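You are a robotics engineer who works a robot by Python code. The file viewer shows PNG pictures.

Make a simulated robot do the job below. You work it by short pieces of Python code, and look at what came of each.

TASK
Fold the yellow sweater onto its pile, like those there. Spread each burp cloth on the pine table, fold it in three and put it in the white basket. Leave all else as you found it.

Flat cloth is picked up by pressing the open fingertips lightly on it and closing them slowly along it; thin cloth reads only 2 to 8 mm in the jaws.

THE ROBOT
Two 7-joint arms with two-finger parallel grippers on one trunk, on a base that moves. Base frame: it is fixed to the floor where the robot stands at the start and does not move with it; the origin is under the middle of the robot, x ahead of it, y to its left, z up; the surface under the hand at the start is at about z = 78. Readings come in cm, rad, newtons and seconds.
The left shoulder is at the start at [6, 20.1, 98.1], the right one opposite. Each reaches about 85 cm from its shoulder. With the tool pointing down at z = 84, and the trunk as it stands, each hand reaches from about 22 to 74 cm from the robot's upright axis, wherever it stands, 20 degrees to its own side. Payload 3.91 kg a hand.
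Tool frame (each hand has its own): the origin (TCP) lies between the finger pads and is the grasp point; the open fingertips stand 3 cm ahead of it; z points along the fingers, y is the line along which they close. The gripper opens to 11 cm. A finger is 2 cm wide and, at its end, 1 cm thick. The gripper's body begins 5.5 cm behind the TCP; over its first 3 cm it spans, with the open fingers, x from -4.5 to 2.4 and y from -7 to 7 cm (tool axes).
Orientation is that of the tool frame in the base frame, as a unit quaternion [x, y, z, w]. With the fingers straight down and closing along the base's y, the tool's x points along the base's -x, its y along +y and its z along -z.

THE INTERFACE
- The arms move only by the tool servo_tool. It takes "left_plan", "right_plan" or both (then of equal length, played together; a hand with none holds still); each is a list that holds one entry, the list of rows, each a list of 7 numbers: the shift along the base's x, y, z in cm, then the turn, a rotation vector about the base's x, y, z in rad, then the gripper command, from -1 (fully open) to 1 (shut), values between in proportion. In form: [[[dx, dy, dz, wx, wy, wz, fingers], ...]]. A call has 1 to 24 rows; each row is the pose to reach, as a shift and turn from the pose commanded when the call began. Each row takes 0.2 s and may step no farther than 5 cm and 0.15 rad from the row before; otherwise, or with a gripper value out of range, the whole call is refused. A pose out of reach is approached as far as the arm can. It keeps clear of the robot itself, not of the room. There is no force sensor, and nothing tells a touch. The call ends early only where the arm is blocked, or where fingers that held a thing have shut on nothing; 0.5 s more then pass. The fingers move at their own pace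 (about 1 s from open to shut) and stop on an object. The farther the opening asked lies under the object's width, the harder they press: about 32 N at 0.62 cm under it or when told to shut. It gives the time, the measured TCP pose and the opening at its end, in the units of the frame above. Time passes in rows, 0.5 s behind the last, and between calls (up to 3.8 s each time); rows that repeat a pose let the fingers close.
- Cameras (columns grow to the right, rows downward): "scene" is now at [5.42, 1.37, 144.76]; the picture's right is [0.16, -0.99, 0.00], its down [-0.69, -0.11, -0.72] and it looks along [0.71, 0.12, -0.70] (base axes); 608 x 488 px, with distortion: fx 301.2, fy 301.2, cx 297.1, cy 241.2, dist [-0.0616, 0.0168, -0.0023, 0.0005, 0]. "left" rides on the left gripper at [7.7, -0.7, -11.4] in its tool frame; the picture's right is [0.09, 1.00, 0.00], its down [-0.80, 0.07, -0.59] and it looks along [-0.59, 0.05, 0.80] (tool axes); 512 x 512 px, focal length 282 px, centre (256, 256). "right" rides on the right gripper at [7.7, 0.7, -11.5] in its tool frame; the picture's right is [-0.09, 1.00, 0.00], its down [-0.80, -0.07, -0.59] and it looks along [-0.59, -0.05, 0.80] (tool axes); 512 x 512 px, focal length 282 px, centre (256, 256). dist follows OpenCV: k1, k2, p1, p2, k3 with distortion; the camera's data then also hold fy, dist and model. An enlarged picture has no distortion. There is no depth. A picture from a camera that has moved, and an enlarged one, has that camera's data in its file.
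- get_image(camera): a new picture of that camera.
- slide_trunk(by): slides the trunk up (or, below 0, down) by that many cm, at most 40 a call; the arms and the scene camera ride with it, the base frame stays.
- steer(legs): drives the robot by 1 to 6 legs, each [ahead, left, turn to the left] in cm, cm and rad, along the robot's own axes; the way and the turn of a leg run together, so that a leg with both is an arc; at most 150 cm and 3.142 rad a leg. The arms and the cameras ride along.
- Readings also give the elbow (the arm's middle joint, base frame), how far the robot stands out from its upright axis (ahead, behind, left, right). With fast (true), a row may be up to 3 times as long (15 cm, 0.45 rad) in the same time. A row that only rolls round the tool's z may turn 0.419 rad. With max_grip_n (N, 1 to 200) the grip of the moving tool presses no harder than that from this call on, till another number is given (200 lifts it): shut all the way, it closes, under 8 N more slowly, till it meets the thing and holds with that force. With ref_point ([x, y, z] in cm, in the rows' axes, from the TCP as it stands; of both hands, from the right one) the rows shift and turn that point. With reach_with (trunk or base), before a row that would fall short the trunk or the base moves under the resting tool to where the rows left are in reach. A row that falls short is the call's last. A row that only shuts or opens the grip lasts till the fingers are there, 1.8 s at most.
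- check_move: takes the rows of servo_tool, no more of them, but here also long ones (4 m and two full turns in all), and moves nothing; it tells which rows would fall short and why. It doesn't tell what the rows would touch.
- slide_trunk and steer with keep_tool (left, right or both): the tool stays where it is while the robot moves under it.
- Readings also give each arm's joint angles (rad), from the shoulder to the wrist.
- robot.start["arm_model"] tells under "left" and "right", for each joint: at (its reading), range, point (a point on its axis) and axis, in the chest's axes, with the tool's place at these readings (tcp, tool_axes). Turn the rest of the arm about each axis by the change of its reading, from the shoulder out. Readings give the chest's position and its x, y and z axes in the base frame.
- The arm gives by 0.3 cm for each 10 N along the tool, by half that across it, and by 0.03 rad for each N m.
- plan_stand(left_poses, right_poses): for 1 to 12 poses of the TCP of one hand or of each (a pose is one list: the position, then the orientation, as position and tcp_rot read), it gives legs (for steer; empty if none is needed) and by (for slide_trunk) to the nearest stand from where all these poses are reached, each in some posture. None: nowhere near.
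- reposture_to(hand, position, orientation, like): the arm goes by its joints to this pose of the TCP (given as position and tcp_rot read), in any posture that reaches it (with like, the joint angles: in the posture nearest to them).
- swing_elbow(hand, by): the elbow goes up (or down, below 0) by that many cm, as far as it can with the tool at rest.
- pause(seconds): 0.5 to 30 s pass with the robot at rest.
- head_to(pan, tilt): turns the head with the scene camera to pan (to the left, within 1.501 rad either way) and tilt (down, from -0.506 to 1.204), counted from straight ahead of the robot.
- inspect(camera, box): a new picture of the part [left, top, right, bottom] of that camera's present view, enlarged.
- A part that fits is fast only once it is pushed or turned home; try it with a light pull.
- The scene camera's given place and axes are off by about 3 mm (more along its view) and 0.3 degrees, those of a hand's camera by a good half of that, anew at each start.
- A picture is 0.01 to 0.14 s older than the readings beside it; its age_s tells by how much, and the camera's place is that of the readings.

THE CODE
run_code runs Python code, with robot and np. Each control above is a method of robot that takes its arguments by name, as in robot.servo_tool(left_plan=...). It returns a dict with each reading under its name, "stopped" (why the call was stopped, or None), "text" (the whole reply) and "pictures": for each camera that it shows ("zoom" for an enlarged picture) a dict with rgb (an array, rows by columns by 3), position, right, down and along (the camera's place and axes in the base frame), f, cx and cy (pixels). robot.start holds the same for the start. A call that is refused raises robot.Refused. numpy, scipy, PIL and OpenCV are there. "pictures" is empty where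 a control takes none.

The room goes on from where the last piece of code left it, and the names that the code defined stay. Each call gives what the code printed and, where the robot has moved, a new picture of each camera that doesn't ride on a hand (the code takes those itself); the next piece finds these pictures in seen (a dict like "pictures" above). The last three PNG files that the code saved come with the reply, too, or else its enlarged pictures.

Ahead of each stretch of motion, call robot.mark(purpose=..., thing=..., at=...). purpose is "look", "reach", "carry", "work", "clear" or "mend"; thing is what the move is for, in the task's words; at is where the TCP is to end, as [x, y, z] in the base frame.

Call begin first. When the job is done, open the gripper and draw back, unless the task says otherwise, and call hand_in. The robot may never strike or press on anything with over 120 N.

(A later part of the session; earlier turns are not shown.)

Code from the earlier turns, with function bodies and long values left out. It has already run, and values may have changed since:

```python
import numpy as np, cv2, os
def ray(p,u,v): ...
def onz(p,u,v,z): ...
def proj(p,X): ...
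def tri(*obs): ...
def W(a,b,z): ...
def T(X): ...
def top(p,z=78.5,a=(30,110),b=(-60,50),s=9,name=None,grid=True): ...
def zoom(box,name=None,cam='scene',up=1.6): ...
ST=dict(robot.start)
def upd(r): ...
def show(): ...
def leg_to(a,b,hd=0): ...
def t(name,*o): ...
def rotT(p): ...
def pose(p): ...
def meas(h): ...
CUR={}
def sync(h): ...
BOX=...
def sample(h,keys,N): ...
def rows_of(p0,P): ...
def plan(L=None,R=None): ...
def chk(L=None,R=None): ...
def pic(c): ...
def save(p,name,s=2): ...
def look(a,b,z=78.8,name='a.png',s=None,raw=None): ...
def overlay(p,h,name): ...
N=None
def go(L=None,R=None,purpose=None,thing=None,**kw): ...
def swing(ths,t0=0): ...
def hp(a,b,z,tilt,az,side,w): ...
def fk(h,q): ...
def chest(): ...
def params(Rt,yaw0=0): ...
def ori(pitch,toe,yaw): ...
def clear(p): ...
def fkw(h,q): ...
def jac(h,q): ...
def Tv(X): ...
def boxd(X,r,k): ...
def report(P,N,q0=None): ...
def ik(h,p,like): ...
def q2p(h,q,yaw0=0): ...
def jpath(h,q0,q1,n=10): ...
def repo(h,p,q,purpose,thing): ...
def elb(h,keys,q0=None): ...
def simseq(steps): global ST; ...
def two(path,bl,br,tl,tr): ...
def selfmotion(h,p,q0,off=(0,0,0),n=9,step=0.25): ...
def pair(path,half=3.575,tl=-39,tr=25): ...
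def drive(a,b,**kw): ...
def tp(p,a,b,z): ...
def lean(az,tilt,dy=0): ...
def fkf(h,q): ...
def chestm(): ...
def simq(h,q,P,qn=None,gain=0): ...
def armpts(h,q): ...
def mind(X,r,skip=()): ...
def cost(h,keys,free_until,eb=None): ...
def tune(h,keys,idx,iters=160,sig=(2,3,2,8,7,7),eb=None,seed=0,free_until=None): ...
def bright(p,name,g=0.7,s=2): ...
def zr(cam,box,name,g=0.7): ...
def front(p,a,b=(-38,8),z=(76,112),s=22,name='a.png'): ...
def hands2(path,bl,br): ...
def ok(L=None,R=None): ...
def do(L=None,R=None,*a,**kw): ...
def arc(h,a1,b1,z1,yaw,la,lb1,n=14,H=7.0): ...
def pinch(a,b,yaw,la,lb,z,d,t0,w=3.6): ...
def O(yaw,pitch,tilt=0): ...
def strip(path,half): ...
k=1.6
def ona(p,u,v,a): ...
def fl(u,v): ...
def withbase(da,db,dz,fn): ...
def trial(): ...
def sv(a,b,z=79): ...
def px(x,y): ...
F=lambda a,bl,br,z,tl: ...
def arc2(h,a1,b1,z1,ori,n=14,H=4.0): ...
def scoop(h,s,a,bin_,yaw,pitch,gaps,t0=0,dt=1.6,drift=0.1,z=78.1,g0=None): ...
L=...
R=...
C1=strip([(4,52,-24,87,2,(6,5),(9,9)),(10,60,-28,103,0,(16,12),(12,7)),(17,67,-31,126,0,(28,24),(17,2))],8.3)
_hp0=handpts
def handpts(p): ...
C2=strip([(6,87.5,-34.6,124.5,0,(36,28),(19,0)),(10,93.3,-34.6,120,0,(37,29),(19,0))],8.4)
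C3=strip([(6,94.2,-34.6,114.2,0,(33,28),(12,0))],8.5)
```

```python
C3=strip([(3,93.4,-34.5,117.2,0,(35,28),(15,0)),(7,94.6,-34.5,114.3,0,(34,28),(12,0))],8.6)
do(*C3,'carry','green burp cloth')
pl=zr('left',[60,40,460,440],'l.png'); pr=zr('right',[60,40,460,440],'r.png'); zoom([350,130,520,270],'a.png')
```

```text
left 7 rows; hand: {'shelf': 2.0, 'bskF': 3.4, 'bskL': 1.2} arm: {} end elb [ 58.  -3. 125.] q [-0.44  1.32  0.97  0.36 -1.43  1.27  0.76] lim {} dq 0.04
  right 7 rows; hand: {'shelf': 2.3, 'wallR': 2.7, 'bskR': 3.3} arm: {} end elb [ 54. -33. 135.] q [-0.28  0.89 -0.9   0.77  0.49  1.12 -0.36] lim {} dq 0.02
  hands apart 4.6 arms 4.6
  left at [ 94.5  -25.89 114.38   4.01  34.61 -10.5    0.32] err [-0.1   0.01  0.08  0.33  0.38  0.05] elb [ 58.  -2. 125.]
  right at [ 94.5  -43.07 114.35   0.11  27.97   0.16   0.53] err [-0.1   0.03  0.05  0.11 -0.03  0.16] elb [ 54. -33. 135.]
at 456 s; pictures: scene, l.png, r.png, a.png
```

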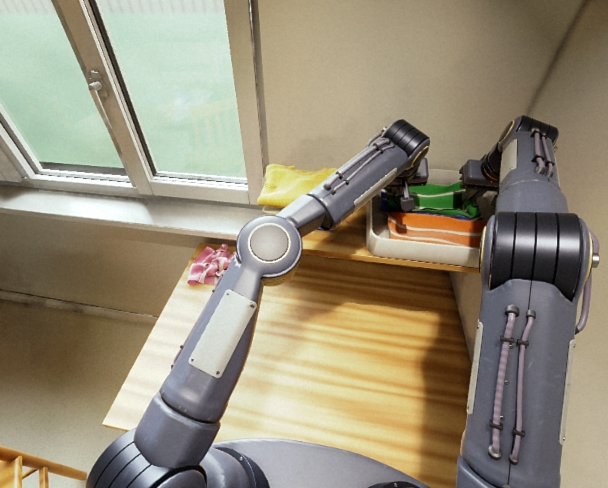

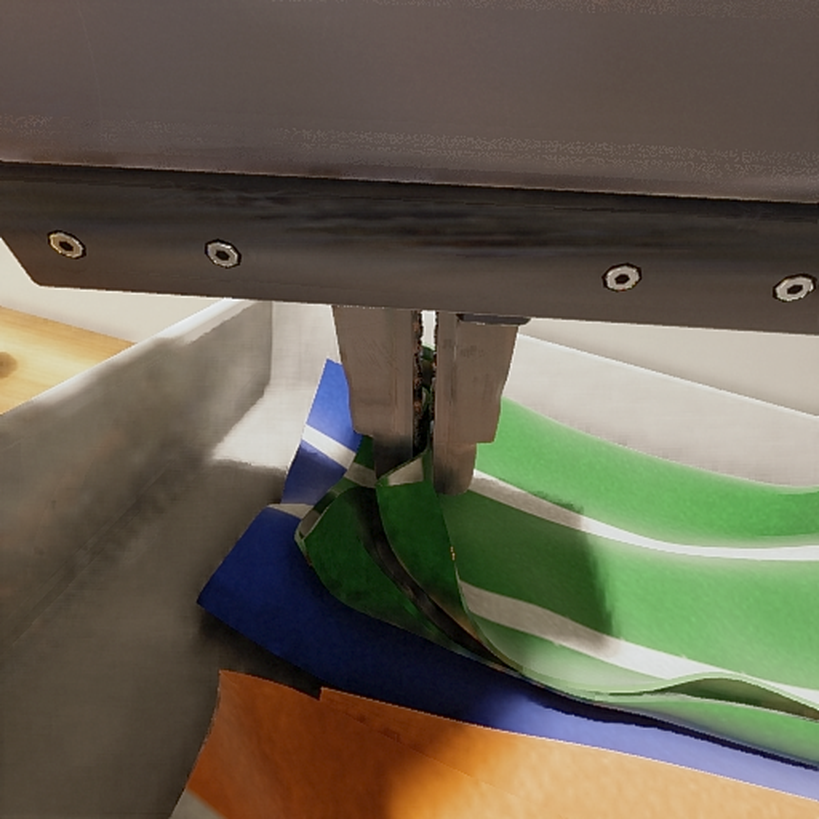

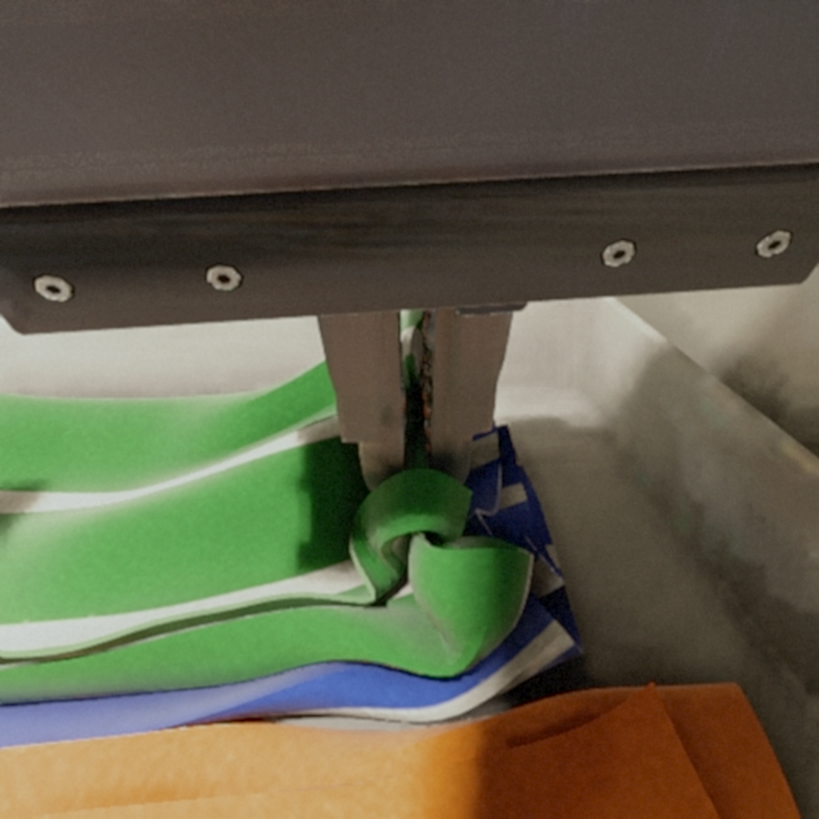

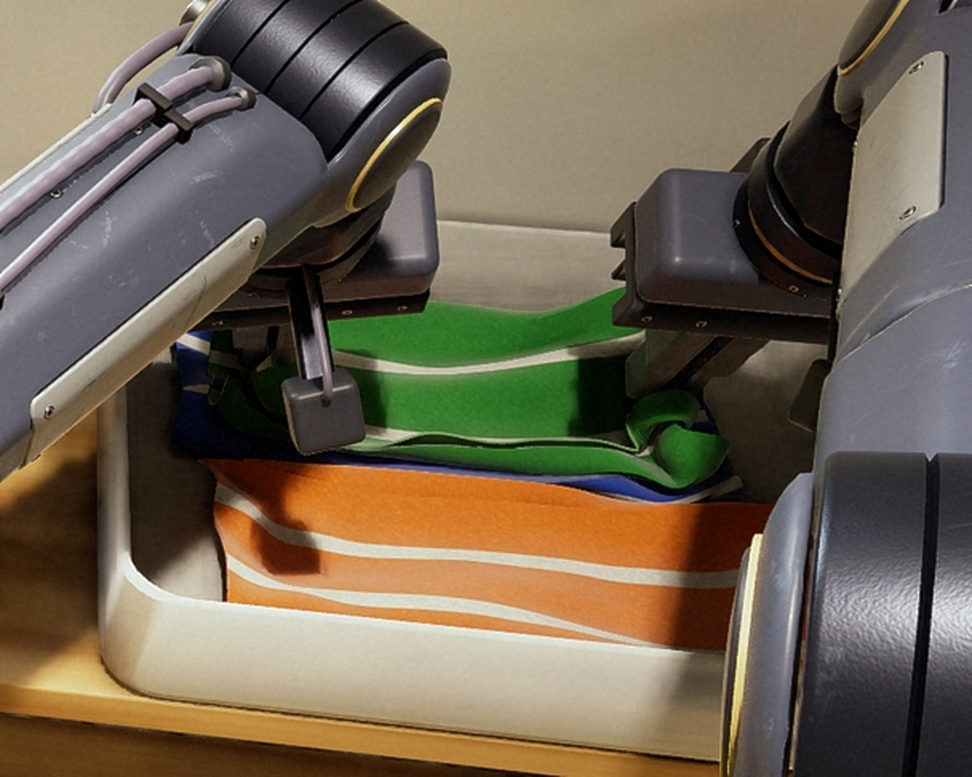

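```python
L=[(4,[94.5,-24.8,114.4,*O(0,34,-11),3.2]),(7,[94.3,-24.2,114.7,*O(0,34,-10),3.5]),(12,[90.5,-24.6,120.3,*O(0,34,-13),3.5])]
R=[(4,[94.5,-44.6,114.3,*O(0,28,-5),3.8]),(7,[94.3,-45.6,114.5,*O(0,28,-9),4.2]),(12,[90.5,-44.8,120.3,*O(0,28,-6),4.2])]
do(L,R,'clear','green burp cloth')
pl=zr('left',[60,40,460,440],'l.png'); pr=zr('right',[60,40,460,440],'r.png'); ps=zoom([350,130,520,270],'a.png')
```

```text
left 12 rows; hand: {'shelf': 1.9, 'bskF': 3.4, 'bskL': 1.3} arm: {} end elb [ 57.   1. 129.] q [-0.39  1.14  0.98  0.59 -1.39  1.34  0.88] lim {} dq 0.04
  right 12 rows; hand: {'shelf': 2.0, 'wallR': 1.3, 'bskR': 1.8} arm: {} end elb [ 50. -32. 138.] q [-0.42  0.77 -1.03  0.86  0.4   1.17 -0.39] lim {} dq 0.04
  hands apart 5.0 arms 5.0
  left at [ 90.44 -24.53 120.41   4.13  34.37 -11.49   3.5 ] err [-0.06  0.07  0.11  0.14  0.11 -0.06] elb [ 57.   2. 129.]
  right at [ 90.43 -44.84 120.32   1.68  27.98  -5.65   4.09] err [-0.07 -0.04  0.02  0.19 -0.07 -0.13] elb [ 50. -32. 138.]
at 459 s; pictures: scene, l.png, r.png, a.png
```

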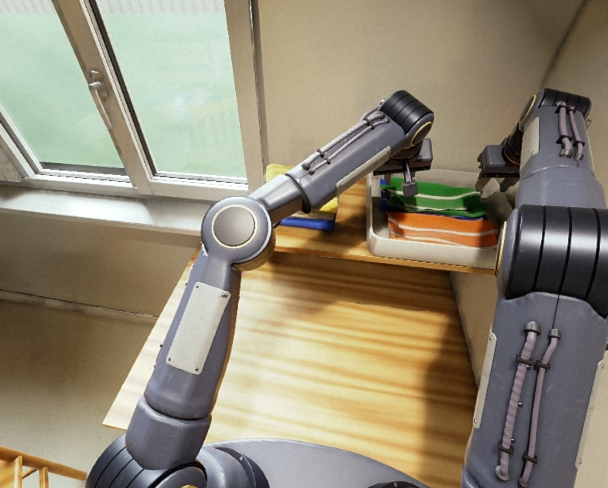

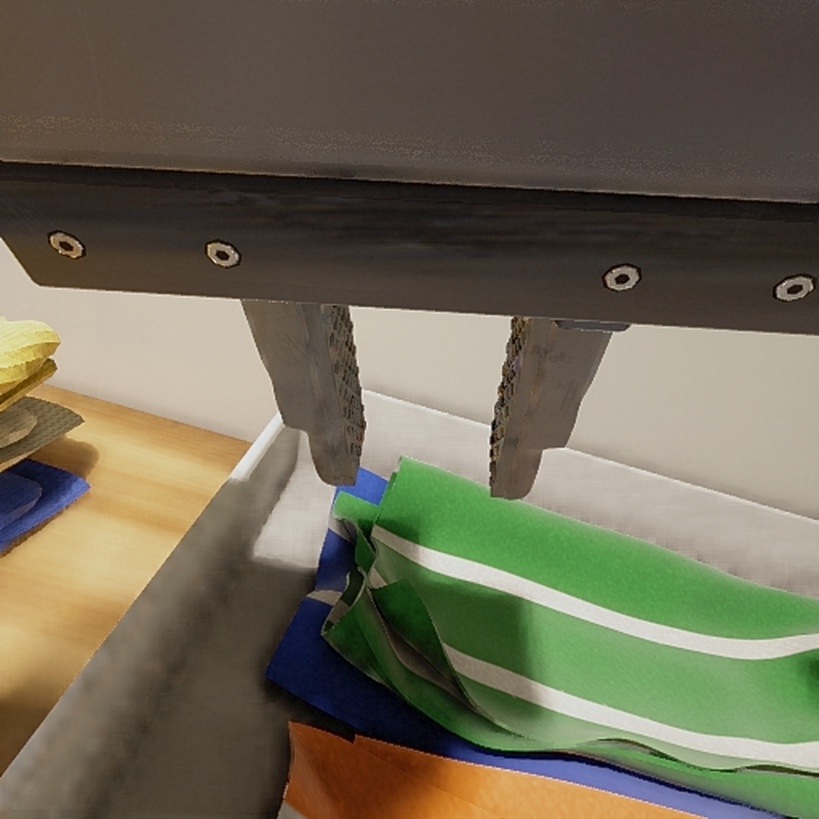

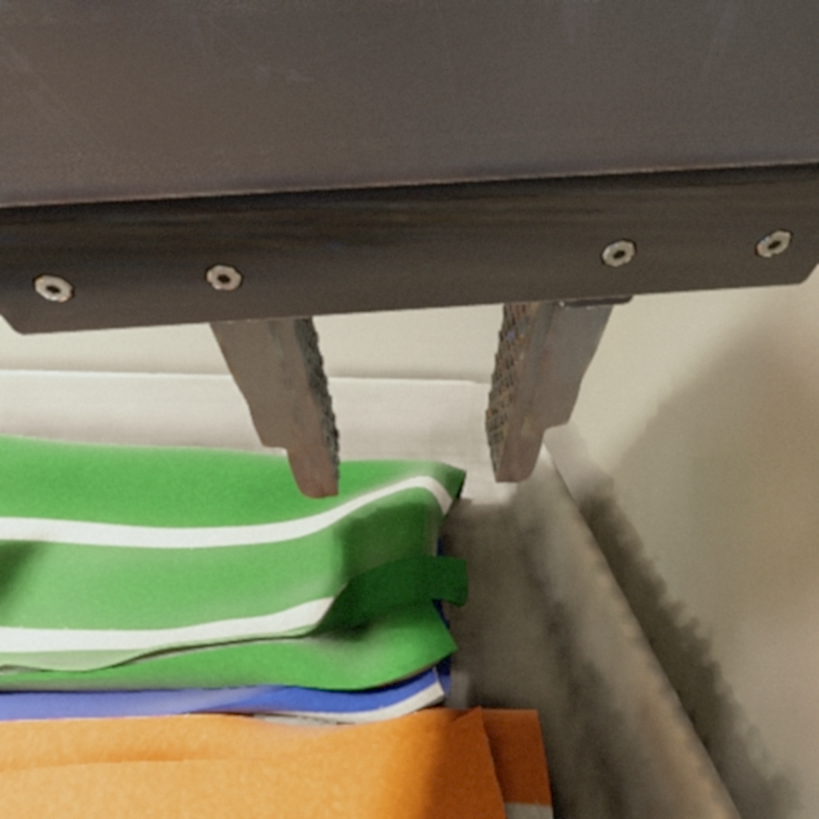

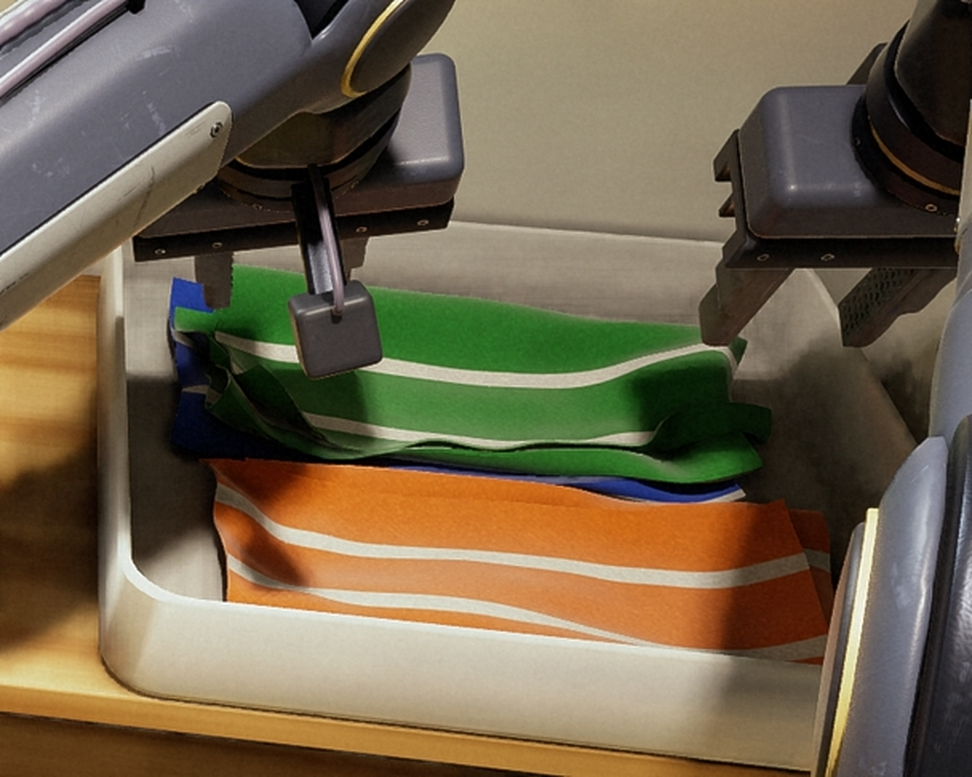

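```python
t('L flap tip',(pl,*fl(405,579)),(ps,262/k,365/k))
t('L fold1 corner',(pl,*fl(322,634)),(ps,204/k,403/k))
t('L far corner',(pl,*fl(401,457)),(ps,233/k,265/k))
t('L s6 end',(pl,*fl(373,532)),(ps,216/k,336/k))
t('R flap corner',(pr,*fl(466,604)),(ps,768/k,443/k))
t('R flap corner2',(pr,*fl(466,561)),(ps,771/k,407/k))
t('R fold1 corner',(pr,*fl(457,651)),(ps,762/k,467/k))
t('R far corner',(pr,*fl(466,470)),(ps,747/k,340/k))
zr('left',[190,70,350,230],'l.png'); zr('right',[200,90,340,230],'r.png'); look((86,106),(-50,-19),114.5,name='a.png');
```

```text
L flap tip [ 90.11 -25.13 116.92] [0.09, 0.09]
L fold1 corner [ 89.46 -23.12 114.92] [0.28, 0.28]
L far corner [ 99.83 -24.52 115.76] [0.26, 0.26]
L s6 end [ 96.08 -24.02 114.11] [0.23, 0.23]
R flap corner [ 89.76 -46.56 115.55] [0.05, 0.05]
R flap corner2 [ 90.6  -46.5  116.67] [0.2, 0.2]
R fold1 corner [ 88.37 -46.09 115.25] [0.09, 0.09]
R far corner [ 97.27 -47.7  115.59] [0.27, 0.27]
at 459 s; pictures: l.png, r.png, a.png
```

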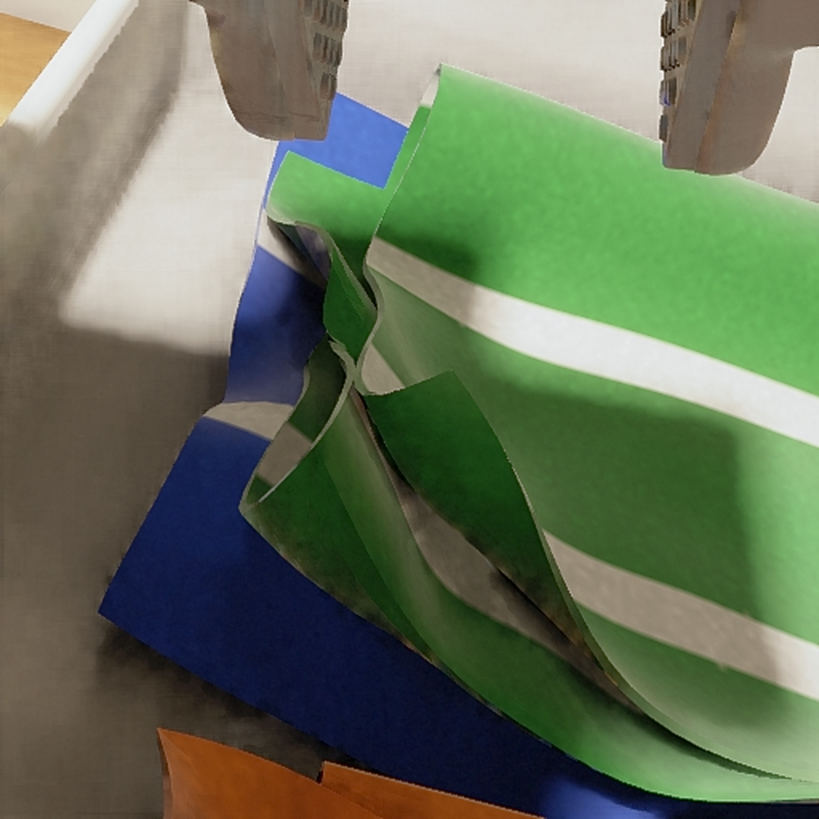

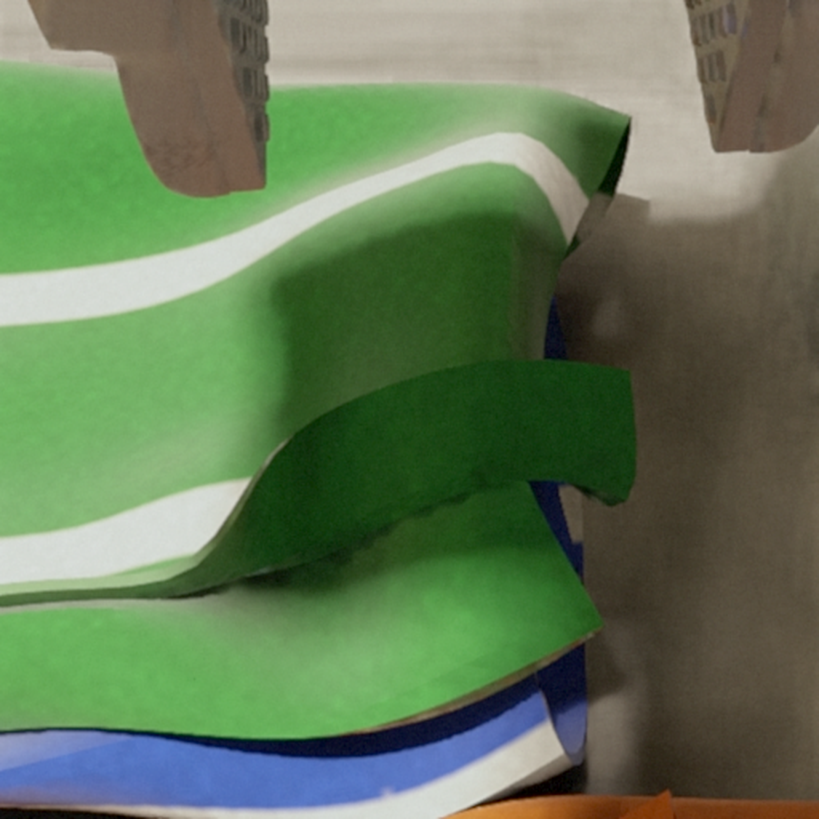

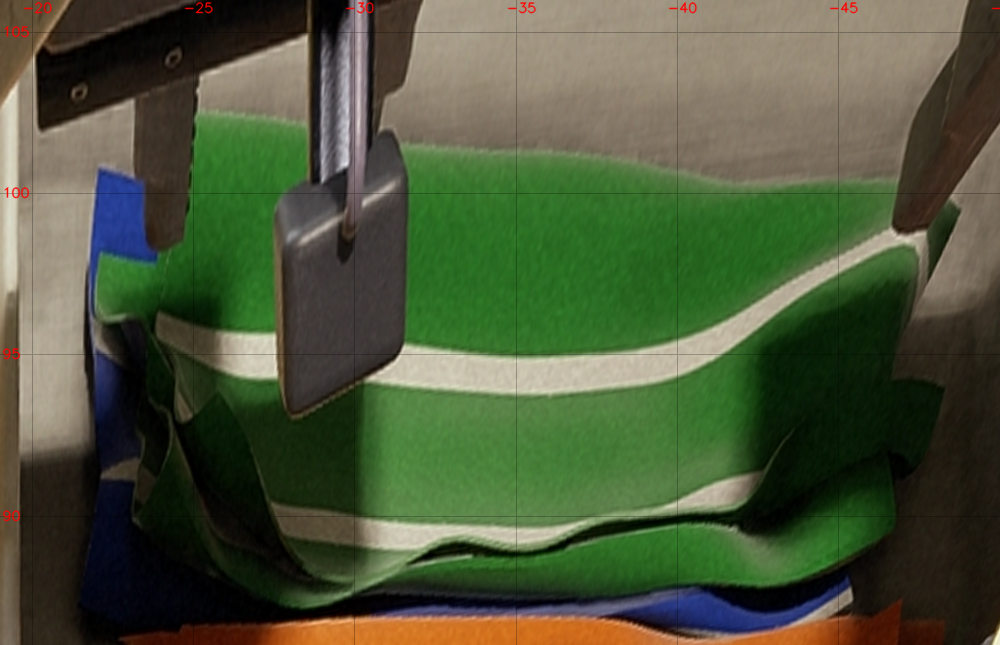

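```python
L=[(4,[93.6,-27.4,117.2,*O(0,33,-12),3.0]),(6,[93.4,-27.3,115.0,N,N,N,3.0]),(11,[89.3,-24.8,115.1,*O(0,28,-10),3.0]),(15,[87,-24.8,120,*O(0,28,-12),3.4])]
R=[(4,[95.2,-43.6,117.6,*O(0,28,-4),3.4]),(6,[95,-44.2,115.0,*O(0,28,-5),3.4]),(11,[89.0,-45.0,115.1,*O(0,22,-6),3.4]),(15,[87,-44.3,120,*O(0,22,-5),3.4])]
do(L,R,'work','green burp cloth')
pl=zr('left',[60,40,460,440],'l.png'); pr=zr('right',[60,40,460,440],'r.png'); ps=zoom([350,130,520,270],'a.png')
```

```text
left 15 rows; hand: {'shelf': 2.4, 'bskF': 3.6, 'bskL': 1.8} arm: {} end elb [ 57.   2. 130.] q [-0.38  1.12  1.03  0.64 -1.36  1.45  0.9 ] lim {4: -0.02} dq 0.32
  right 15 rows; hand: {'shelf': 2.8, 'wallR': 1.6, 'bskR': 2.8} arm: {} end elb [ 49. -32. 139.] q [-0.46  0.73 -1.04  0.91  0.35  1.26 -0.37] lim {} dq 0.09
  hands apart 3.9 arms 3.9
  left at [ 86.89 -24.71 120.08   3.09  28.34 -11.06   3.29] err [-0.11  0.09  0.08  0.08  0.15 -0.04] elb [ 57.   3. 130.]
  right at [ 86.93 -44.28 120.02   0.88  22.05  -4.79   3.43] err [-0.07  0.02  0.02 -0.09  0.02 -0.04] elb [ 48. -32. 140.]
at 463 s; pictures: scene, l.png, r.png, a.png
```

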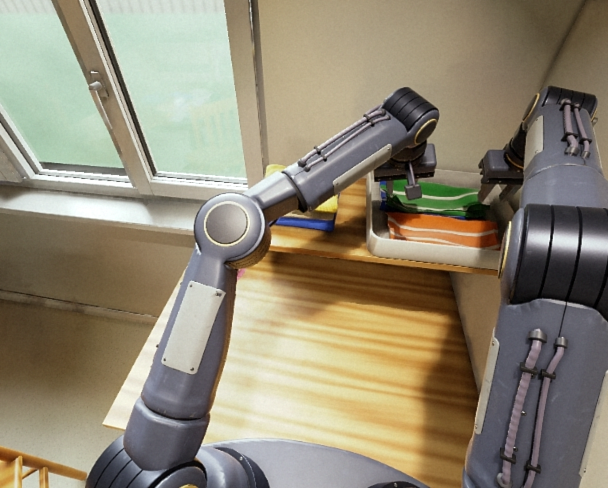

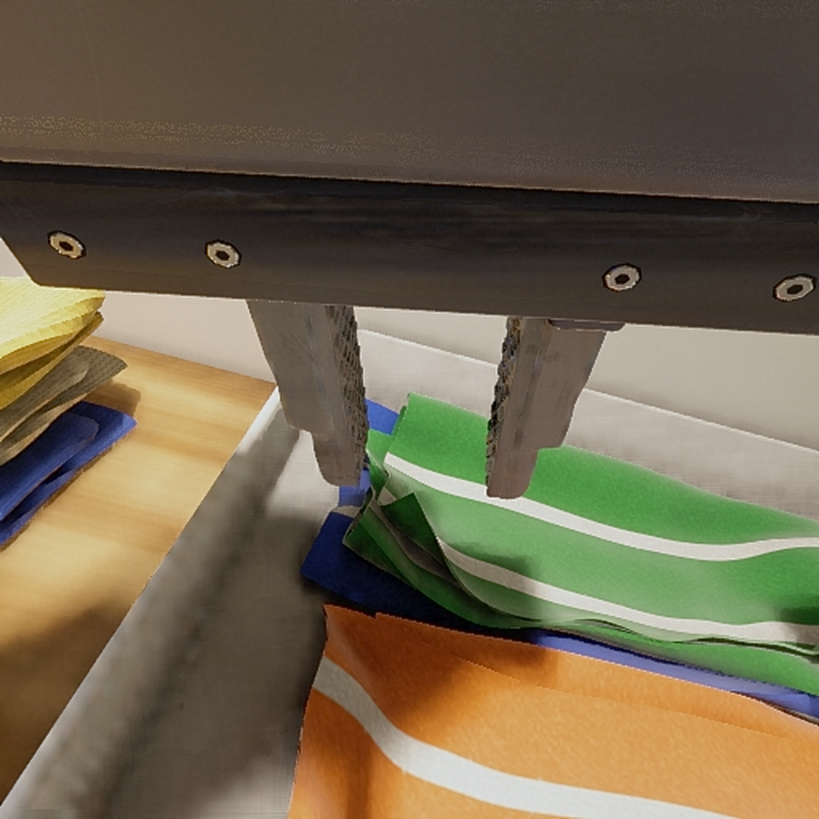

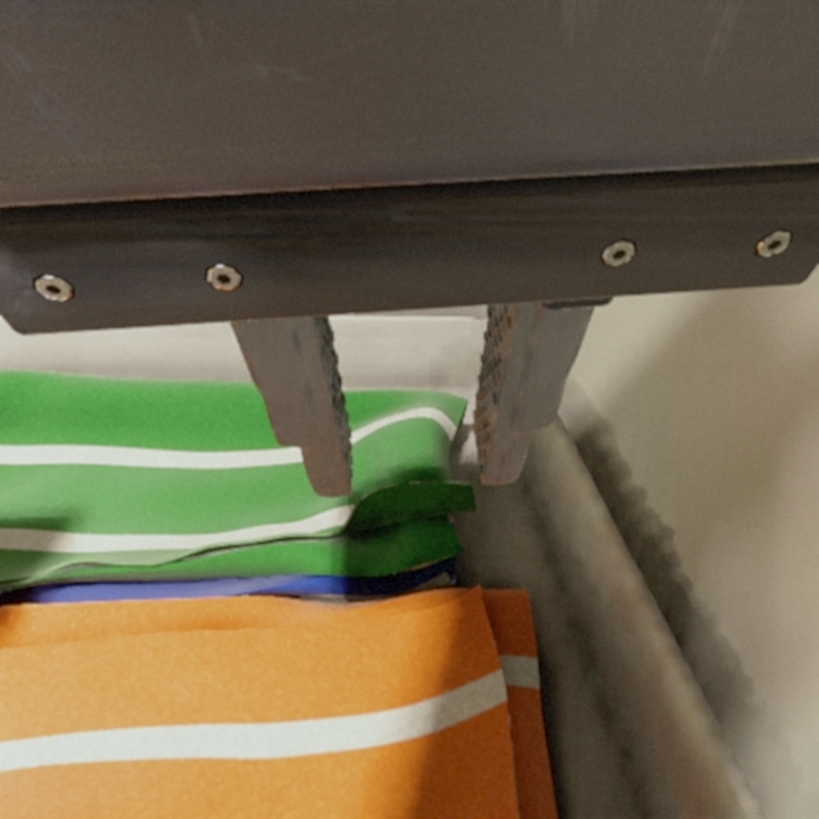

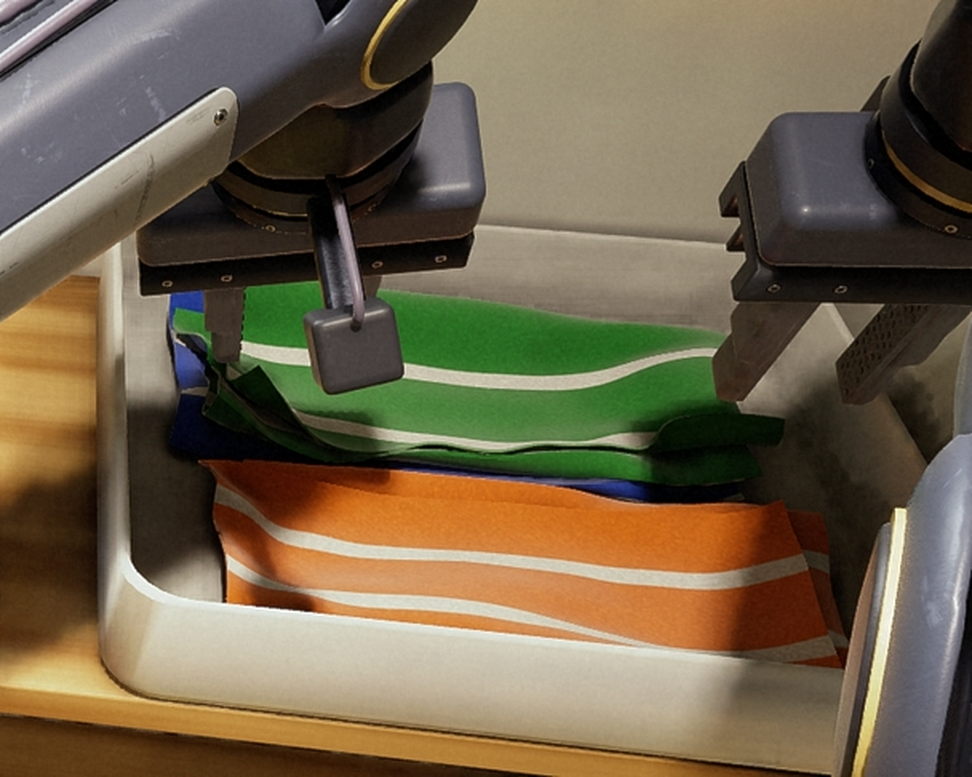

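```python
KL=[(6,[71,-19,122.5,*lean(-8,20),3.4]),(10,[66,-9,112,*lean(-8,12),3.4]),(16,[67,5,95,*lean(-10,16),3.4]),(22,[76,17,86,*lean(-18,32),3.4])]
KR=[(6,[71,-39,122.5,*lean(0,14),3.4]),(10,[66.5,-31,111,*lean(3,6),3.4]),(16,[66.5,-17,95,*lean(14,16),3.4]),(22,[76,-3,86,*lean(25,34),3.4])]
KL=tune('left',KL,[0,1,2],free_until=22); KR=tune('right',KR,[0,1,2],free_until=22)
for K in(KL,KR):
    for k_ in K: print(k_[0],np.round(k_[1],0))
simseq([('go',KL,KR),('base',-7,15.4,0),('go',[(6,[79,35,82.5,*lean(-25,40),3.4])],[(6,[81,17.5,81.8,*lean(35,42),3.4])]),('go',None,[(5,[86.3,21,78.6,*lean(35,44),3.4])]),('go',[(5,[86,31,78.6,*lean(-25,42),3.4])],[(5,[82,12,81,*lean(28,42),0])])])
```

```text
left cost 20.0 -> 14.3
right cost 14.9 -> 14.7
6 [ 71. -14. 123.  -7.  21.  -5.   3.]
10 [ 63. -15. 108.  -6.  19.  -1.   3.]
16 [ 66.   1.  93. -10.  37.  -2.   3.]
22 [ 76.  17.  86. -18.  30. -10.   3.]
6 [ 73. -38. 121.  -3.  15.  -2.   3.]
10 [ 66. -28. 111.   9.   3.   2.   3.]
16 [ 66. -16.  95.  14.  12.  10.   3.]
22 [76. -3. 86. 25. 31. 14.  3.]
  left 24 rows; hand: {'bskL': 2.5} arm: {} end elb [ 48.  27. 132.] q [ 0.51  0.72  0.16  1.89 -1.95  0.02  1.11] lim {} dq 0.22
  right 24 rows; hand: {'shelf': 3.8, 'wallR': 2.7, 'bskF': 3.1} arm: {} end elb [ 50. -16. 132.] q [-0.81  1.16 -0.38  1.69  0.64 -0.07 -0.47] lim {} dq 0.12
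  hands apart 2.7 arms 2.7
   -> ok
base (-7, 15.4, 0)
  left 6 rows; hand: {'table': 3.9} arm: {} end elb [ 47.  41. 126.] q [ 0.45  0.98 -0.01  1.45 -2.05 -0.29  1.14] lim {} dq 0.09
  right 6 rows; hand: {'table': 3.1} arm: {} end elb [ 51.  -3. 122.] q [-0.51  1.42 -0.2   1.15  0.45  0.   -0.62] lim {} dq 0.11
   -> ok
  right 5 rows; hand: {'table': -0.1} arm: {} end elb [ 51.  -0. 114.] q [-0.52  1.69 -0.34  0.7   0.49  0.18 -0.52] lim {} dq 0.11
   -> ok
  left 5 rows; hand: {'table': -0.1} arm: {} end elb [ 52.  37. 120.] q [ 0.33  1.21 -0.07  1.16 -2.06 -0.31  1.28] lim {} dq 0.07
  right 5 rows; hand: {'table': 0.3} arm: {} end elb [ 52.  -6. 123.] q [-0.45  1.39 -0.21  1.24  0.46 -0.08 -0.6 ] lim {} dq 0.13
  hands apart 7.7 arms 7.7
   -> ok
at 463 s; pictures: none, as the robot has not moved
```

```python
BOX['pile']=([80,-11.8,111],[99,7,119])
KL[0]=(6,[71,-16.5,123,*lean(-8,21),3.4]); KL[1]=(10,[64.5,-10.5,110,*lean(-8,17),3.4]); KL[2]=(16,[66,4,94,*lean(-10,28),3.4])
do(KL,KR,'reach','pink burp cloth')
l1=leg_to(15.6,-9.5)
robot.mark(purpose='reach',thing='pink burp cloth',at=[round(float(v),1) for v in W(67.5,33,88.5)])
r=upd(robot.steer(legs=[l1,[0,12.3,0]])); sync('left'); sync('right'); show()
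Zs=look((78,104),(14,40),79,name='b.png',raw='c.png')
```

```text
left 22 rows; hand: {'bskL': 2.8} arm: {} end elb [ 44.  35. 125.] q [ 0.96  0.89  0.77  1.89 -1.73  0.41  0.63] lim {} dq 0.17
  right 22 rows; hand: {'shelf': 3.9, 'wallR': 2.8, 'bskF': 3.2} arm: {} end elb [ 50. -16. 132.] q [-0.81  1.16 -0.38  1.69  0.64 -0.07 -0.47] lim {} dq 0.13
  hands apart 5.0 arms 5.0
  left at [ 75.94  17.01  86.05 -17.91  30.43 -10.06   3.29] err [-0.06  0.01  0.05  0.09 -0.   -0.17] elb [ 43.  36. 124.]
  right at [75.94 -2.99 86.07 25.2  30.88 14.45  3.43] err [-0.06  0.01  0.07  0.2   0.06  0.08] elb [ 50. -16. 133.]
left T [67.27 32.44 88.58] w 3.29 elbow [ 36.06  50.61 124.  ] q [0.995, 0.908, 0.824, 1.897, -1.745, 0.45, 0.628]
right T [67.37 11.21 88.53] w 3.43 elbow [ 43.24  -1.62 132.7 ] q [-0.801, 1.154, -0.37, 1.703, 0.625, -0.084, -0.459]
robot [15.98  2.31] 0.008 out [55.0, 29.0, 57.0, 30.0] trunk [-56.6, 2.4] stopped None t 470.7
at 471 s; pictures: scene, c.png, b.png
```

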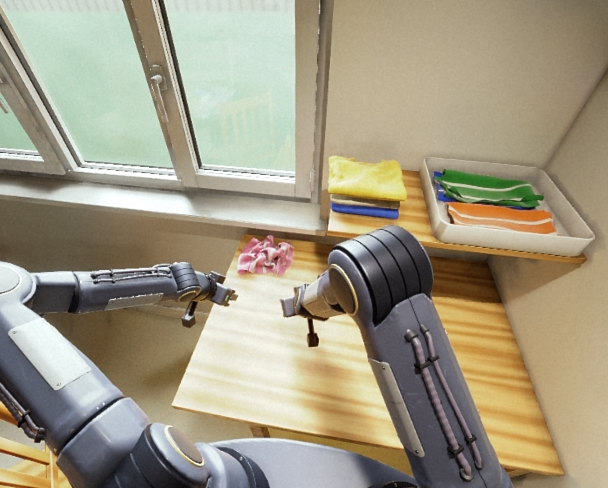

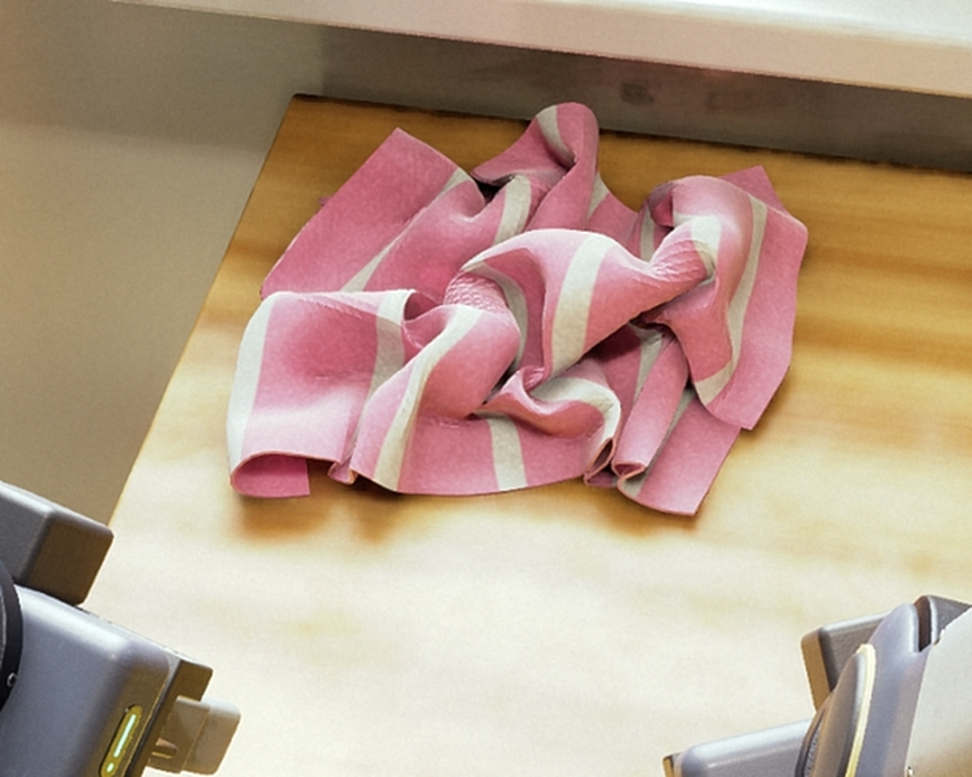

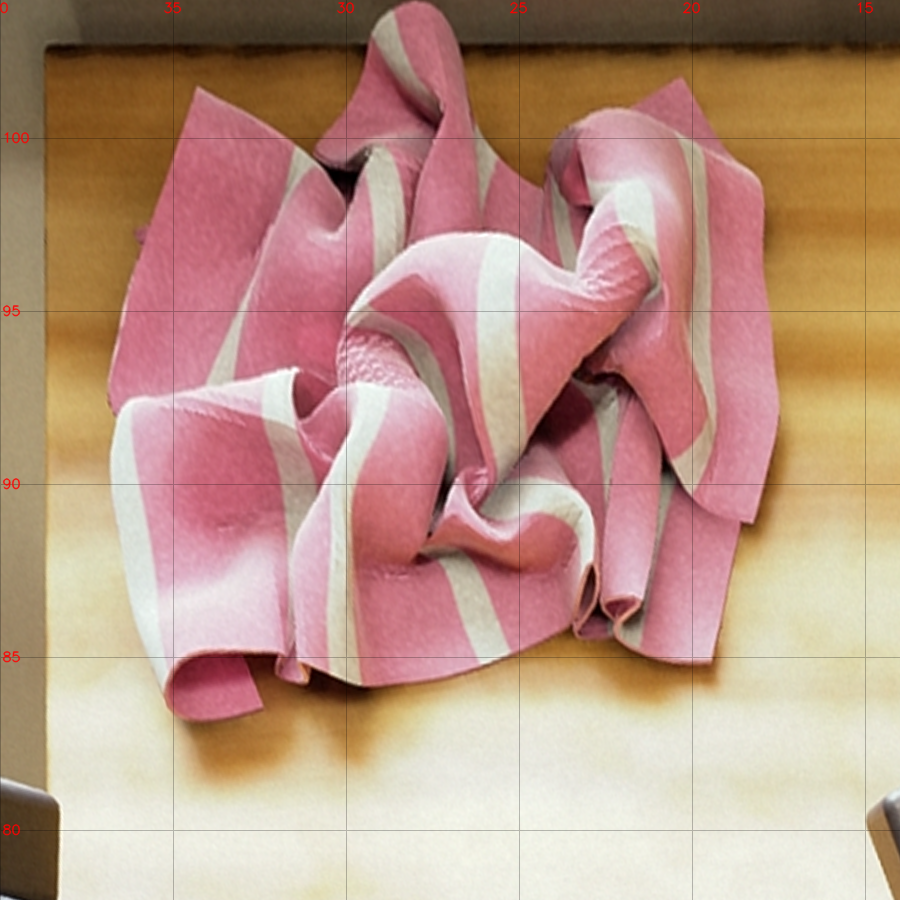

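```python
import inspect as _i
show()
print(CUR, ST)
```

```text
left T [67.27 32.44 88.58] w 3.29 elbow [ 36.06  50.61 124.  ] q [0.995, 0.908, 0.824, 1.897, -1.745, 0.45, 0.628]
right T [67.37 11.21 88.53] w 3.43 elbow [ 43.24  -1.62 132.7 ] q [-0.801, 1.154, -0.37, 1.703, 0.625, -0.084, -0.459]
robot [15.98  2.31] 0.008 out [55.0, 29.0, 57.0, 30.0] trunk [-56.6, 2.4] stopped None t 470.7
{'left': array([ 68.79,  31.95,  86.04, -17.67,  30.49,  -9.89,   3.4 ]), 'right': array([68.89, 11.93, 86.04, 25.58, 30.71, 14.55,  3.4 ])} {'stopped': None, 'text': 'clock: 0.0\nleft_position: [48.89, 25.63, 95.88]\nleft_tcp_rot: [0.0, 1.0, 0.0, 0.0]\nleft_gripper_width: 10.99\nleft_joint angles: [-0.098, 0.421, -0.094, 1.536, -0.333, 1.208, 0.133]\nleft_elbow: [19.7, 29.5, 127.5]\nright_position: [53.4, -14.35, 101.77]\nright_tcp_rot: [-0.001, 1.0, -0.001, -0.001]\nright_gripper_width: 10.99\nright_joint angles: [-0.379, 0.593, -0.161, 1.215, -0.253, 1.429, 0.286]\nright_elbow: [23.6, -23.2, 126.8]\ntrunk travel left (down, up): [-42.5, 16.5]\nrobot x, y, heading: [0.07, 0.28, 0.0]\nstands out: [58.0, 29.0, 36.0, 30.0]\nchest position: [0.21, 0.03, 98.07]\nchest axes: [[1.0, 0.0, -0.0021], [0.0, 1.0, -0.0003], [0.0021, 0.0003, 1.0]]\nhead pan, tilt: [0.162, 0.768]', 'clock': 470.7, 'left_position': [55.2, 50.31, 88.58], 'left_tcp_rot': [0.009, 0.961, -0.004, 0.276], 'left_gripper_width': 3.29, 'left_joint angles': [0.995, 0.908, 0.824, 1.897, -1.745, 0.45, 0.628], 'left_elbow': [20.1, 58.8, 124.0], 'right_position': [61.36, 29.99, 88.53], 'right_tcp_rot': [-0.344, 0.892, 0.104, 0.273], 'right_gripper_width': 3.43, 'right_joint angles': [-0.801, 1.154, -0.37, 1.703, 0.625, -0.084, -0.459], 'right_elbow': [41.9, 10.8, 132.7], 'trunk travel left (down, up)': [-56.6, 2.4], 'robot x, y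, heading': [14.65, 6.78, 0.298], 'stands out': [55.0, 29.0, 57.0, 30.0], 'chest position': [14.6, 6.91, 112.14], 'chest axes': [[0.957, 0.29, -0.002], [-0.29, 0.957, -0.0019], [0.0014, 0.0024, 1.0]], 'head pan, tilt': [0.162, 0.768], 'pictures': {'scene': {'position': array([  5.42,   1.37, 144.76]), 'right': array([ 0.16, -0.99,  0.  ]), 'down': array([-0.69, -0.11, -0.72]), 'along': array([ 0.71,  0.12, -0.7 ]), 'f': 301.2, 'cx': 297.1, 'cy': 241.2, 'fy': 301.2, 'dist': array([-0.06,  0.02, -0.  ,  0.  ,  0.  ]), 'model': 'radial', 'age_s': 0.032, 'rgb': array([[[107,  99,  80],
        [105,  94,  74],
        [129, 118,  95],
        ...,
        [179, 167, 140],
        [180, 172, 144],
        [181, 171, 145]],

       [[106,  97,  80],
        [110,  99,  82],
        [172, 162, 142],
        ...,
        [181, 170, 142],
        [181, 172, 143],
        [180, 169, 142]],

       [[110, 101,  82],
        [104,  95,  78],
        [112, 102,  85],
        ...,
        [182, 170, 141],
        [180, 169, 140],
        [178, 166, 139]],

       ...,

       [[213, 187, 107],
        [215, 189, 112],
        [215, 193, 118],
        ...,
        [124, 117, 136],
        [120, 114, 132],
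        [112, 105, 124]],

       [[216, 195, 117],
        [218, 197, 122],
        [216, 197, 125],
        ...,
        [123, 116, 136],
        [119, 111, 131],
        [112, 105, 123]],

       [[218, 198, 126],
        [215, 198, 125],
        [216, 198, 127],
        ...,
        [121, 113, 134],
        [119, 111, 129],
        [109, 100, 117]]], shape=(488, 608, 3), dtype=uint8)}, 'right': {'position': array([ 45.7 , -13.63, 113.22]), 'right': array([ 0.08,  1.  , -0.  ]), 'down': array([ 0.8 , -0.07,  0.59]), 'along': array([ 0.59, -0.05, -0.81]), 'f': 282.5, 'cx': 256.0, 'cy': 256.0, 'age_s': 0.023, 'rgb': array([[[124, 119,  98],
        [122, 117,  96],
        [123, 117,  97],
        ...,
        [179, 180, 137],
        [176, 178, 132],
        [180, 182, 133]],

       [[124, 119,  99],
        [123, 117,  97],
        [123, 117,  97],
        ...,
        [179, 180, 138],
        [175, 176, 130],
        [177, 179, 131]],

       [[125, 118, 100],
        [124, 118,  99],
        [122, 116,  96],
        ...,
        [177, 178, 135],
        [174, 177, 132],
        [176, 179, 131]],

       ...,

       [[ 29,  26,  21],
        [ 28,  26,  21],
        [ 28,  25,  21],
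        ...,
        [149, 154, 156],
        [152, 155, 157],
        [152, 156, 158]],

       [[ 31,  28,  22],
        [ 30,  27,  23],
        [ 30,  26,  23],
        ...,
        [148, 153, 154],
        [149, 154, 155],
        [151, 155, 157]],

       [[ 28,  24,  21],
        [ 31,  29,  25],
        [ 35,  31,  28],
        ...,
        [149, 154, 155],
        [149, 154, 155],
        [148, 154, 155]]], shape=(512, 512, 3), dtype=uint8)}, 'left': {'position': array([ 41.34,  25.04, 107.34]), 'right': array([-0.09,  1.  , -0.  ]), 'down': array([0.8 , 0.07, 0.59]), 'along': array([ 0.59,  0.05, -0.8 ]), 'f': 282.5, 'cx': 256.0, 'cy': 256.0, 'age_s': 0.045, 'rgb': array([[[231, 208, 142],
        [230, 207, 142],
        [231, 209, 144],
        ...,
        [247, 244, 235],
        [245, 242, 233],
        [246, 243, 234]],

       [[229, 207, 142],
        [231, 209, 145],
        [232, 210, 146],
        ...,
        [247, 243, 234],
        [246, 243, 234],
        [246, 243, 234]],

       [[232, 211, 148],
        [231, 211, 149],
        [232, 212, 150],
        ...,
        [245, 241, 233],
        [243, 240, 232],
        [245, 242, 234]],

       ...,

       [[133, 131, 140],
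        [142, 139, 149],
        [133, 130, 139],
        ...,
        [201, 208, 214],
        [202, 210, 215],
        [203, 211, 216]],

       [[133, 131, 140],
        [133, 130, 140],
        [132, 128, 138],
        ...,
        [206, 214, 219],
        [207, 214, 219],
        [206, 214, 219]],

       [[135, 131, 141],
        [136, 133, 143],
        [148, 145, 153],
        ...,
        [212, 220, 225],
        [214, 222, 226],
        [214, 223, 227]]], shape=(512, 512, 3), dtype=uint8)}}, 'arm_model': {'left': {'at': [-0.09704, 0.4201, -0.0946, 1.53641, -0.33423, 1.20794, 0.13282], 'range': [[-2.25147, 2.25147], [-1.46608, 2.05949], [-2.56563, 2.56563], [0.03491, 2.6529], [-2.86234, 2.86234], [-2.00713, 2.00713], [-3.00197, 3.00197]], 'point': [[5.82, 14.6, -15.08], [5.79, 20.11, 0.04], [9.89, 22.91, 8.89], [19.45, 29.43, 29.52], [28.71, 28.19, 26.01], [48.4, 25.56, 18.56], [48.43, 25.56, 11.56]], 'axis': [[-0.002, 0.3426, 0.9395], [0.0976, 0.9351, -0.3408], [-0.4041, -0.2757, -0.8722], [0.0113, 0.9519, -0.3062], [-0.928, 0.124, 0.3513], [0.1329, 0.9911, 0.001], [-0.004, -0.0005, 1.0]], 'slides': [False, False, False, False, False, False, False], 'tcp': [48.48, 25.57, -1.94], 'tool_axes': [[-1.0, 0.0005, -0.004], [0.0005, 1.0, 0.0005], [0.004, 0.0005, -1.0]]}, 'right': {'at': [-0.37943, 0.59428, -0.16127, 1.21475, -0.2529, 1.42995, 0.28641], 'range': [[-2.25147, 2.25147], [-1.46608, 2.05949], [-2.56563, 2.56563], [0.03491, 2.6529], [-2.86234, 2.86234], [-2.00713, 2.00713], [-3.00197, 3.00197]], 'point': [[5.82, -14.65, -15.09], [5.79, -20.17, 0.03], [11.05, -21.08, 8.65], [23.31, -23.2, 28.78], [32.79, -20.38, 27.39], [52.93, -14.4, 24.44], [52.94, -14.4, 17.44]], 'axis': [[0.002, 0.3432, -0.9393], [-0.3711, 0.8724, 0.318], [0.5183, -0.0895, 0.8505], [-0.2426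, 0.9383, 0.2466], [0.9493, 0.282, -0.1389], [-0.2849, 0.9586, -0.0012], [0.0018, -0.0007, -1.0]], 'slides': [False, False, False, False, False, False, False], 'tcp': [52.96, -14.41, 3.94], 'tool_axes': [[-1.0, -0.0025, -0.0018], [-0.0025, 1.0, -0.0007], [0.0018, -0.0007, -1.0]]}}, "left joints allow a turn about the tool's z of": [5.061, -2.967], "right joints allow a turn about the tool's z of": [5.236, -4.887], 'right hand out of reach, approached as far as the arm can': "row 5 (row 5: the arm would meet the robot's body; short by 0.6 cm and 0.017 rad)"}
at 471 s; pictures: none, as the robot has not moved
```

```python
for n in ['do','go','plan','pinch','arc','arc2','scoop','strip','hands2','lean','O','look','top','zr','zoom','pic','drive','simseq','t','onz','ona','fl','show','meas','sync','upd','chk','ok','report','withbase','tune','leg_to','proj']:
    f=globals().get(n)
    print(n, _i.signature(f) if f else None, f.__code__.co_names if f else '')
print(BOX.keys() if isinstance(BOX,dict) else BOX)
from PIL import Image
pl=pic('left'); pr=pic('right'); ps=pic('scene')
Image.fromarray(pl['rgb']).resize((900,900)).save('l.png');Image.fromarray(pr['rgb']).resize((900,900)).save('r.png');Image.fromarray(ps['rgb']).save('s.png')
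```

```text
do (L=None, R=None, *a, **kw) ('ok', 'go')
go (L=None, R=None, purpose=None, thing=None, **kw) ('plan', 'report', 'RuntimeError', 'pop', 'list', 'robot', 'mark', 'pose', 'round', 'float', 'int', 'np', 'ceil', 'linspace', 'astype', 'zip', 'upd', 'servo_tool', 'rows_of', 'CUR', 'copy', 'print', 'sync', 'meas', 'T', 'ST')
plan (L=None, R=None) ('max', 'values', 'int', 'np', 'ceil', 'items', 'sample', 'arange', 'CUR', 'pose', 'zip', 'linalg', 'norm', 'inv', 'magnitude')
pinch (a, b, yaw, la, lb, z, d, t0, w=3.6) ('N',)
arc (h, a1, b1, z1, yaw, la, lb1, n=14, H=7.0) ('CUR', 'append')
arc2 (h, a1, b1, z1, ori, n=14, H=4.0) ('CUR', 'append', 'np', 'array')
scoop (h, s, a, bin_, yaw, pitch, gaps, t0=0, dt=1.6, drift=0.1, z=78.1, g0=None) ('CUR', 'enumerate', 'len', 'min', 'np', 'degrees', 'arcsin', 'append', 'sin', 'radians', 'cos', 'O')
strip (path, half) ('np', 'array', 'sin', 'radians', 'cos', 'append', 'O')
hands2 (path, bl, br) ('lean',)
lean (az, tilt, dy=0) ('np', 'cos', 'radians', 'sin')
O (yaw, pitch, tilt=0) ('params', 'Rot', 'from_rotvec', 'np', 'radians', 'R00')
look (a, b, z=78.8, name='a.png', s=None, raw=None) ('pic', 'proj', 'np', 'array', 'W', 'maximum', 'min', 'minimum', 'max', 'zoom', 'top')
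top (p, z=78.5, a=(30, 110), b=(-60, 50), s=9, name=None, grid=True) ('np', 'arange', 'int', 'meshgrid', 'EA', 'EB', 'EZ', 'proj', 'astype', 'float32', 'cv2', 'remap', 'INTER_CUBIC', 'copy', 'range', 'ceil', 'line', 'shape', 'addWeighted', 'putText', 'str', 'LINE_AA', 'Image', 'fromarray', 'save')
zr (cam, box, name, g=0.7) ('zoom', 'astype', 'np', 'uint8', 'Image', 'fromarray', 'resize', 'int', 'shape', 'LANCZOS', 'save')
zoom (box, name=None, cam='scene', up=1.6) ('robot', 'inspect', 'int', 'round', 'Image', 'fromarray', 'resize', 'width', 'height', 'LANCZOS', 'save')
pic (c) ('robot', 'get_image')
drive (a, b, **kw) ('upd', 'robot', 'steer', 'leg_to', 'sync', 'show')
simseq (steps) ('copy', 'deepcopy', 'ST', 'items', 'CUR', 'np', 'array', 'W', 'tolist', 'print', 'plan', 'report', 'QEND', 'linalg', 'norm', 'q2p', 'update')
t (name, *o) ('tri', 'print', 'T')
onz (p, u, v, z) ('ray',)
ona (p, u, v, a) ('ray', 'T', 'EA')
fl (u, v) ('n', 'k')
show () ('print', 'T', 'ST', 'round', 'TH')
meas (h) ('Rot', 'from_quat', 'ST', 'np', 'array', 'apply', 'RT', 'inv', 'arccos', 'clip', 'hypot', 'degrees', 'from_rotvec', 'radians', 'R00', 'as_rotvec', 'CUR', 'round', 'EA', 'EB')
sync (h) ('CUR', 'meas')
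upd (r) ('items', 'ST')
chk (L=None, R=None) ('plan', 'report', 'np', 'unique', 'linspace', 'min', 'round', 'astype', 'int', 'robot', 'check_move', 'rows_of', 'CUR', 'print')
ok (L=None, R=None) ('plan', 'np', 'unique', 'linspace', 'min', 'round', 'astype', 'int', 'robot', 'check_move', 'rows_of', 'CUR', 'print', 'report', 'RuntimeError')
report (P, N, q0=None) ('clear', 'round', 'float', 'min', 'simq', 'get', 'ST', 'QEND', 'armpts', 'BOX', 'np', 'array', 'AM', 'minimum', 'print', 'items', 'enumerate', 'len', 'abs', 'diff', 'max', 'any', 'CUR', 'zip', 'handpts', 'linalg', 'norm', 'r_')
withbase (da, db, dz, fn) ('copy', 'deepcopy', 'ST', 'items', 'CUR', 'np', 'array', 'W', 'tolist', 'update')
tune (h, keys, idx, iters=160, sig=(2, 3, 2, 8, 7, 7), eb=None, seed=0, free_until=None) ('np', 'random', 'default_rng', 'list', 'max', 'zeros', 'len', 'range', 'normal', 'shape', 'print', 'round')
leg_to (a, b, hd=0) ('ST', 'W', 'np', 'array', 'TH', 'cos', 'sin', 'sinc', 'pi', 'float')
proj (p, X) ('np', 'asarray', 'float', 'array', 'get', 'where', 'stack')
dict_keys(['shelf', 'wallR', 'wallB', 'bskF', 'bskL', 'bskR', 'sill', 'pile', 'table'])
at 471 s; pictures: l.png, r.png, s.png
```

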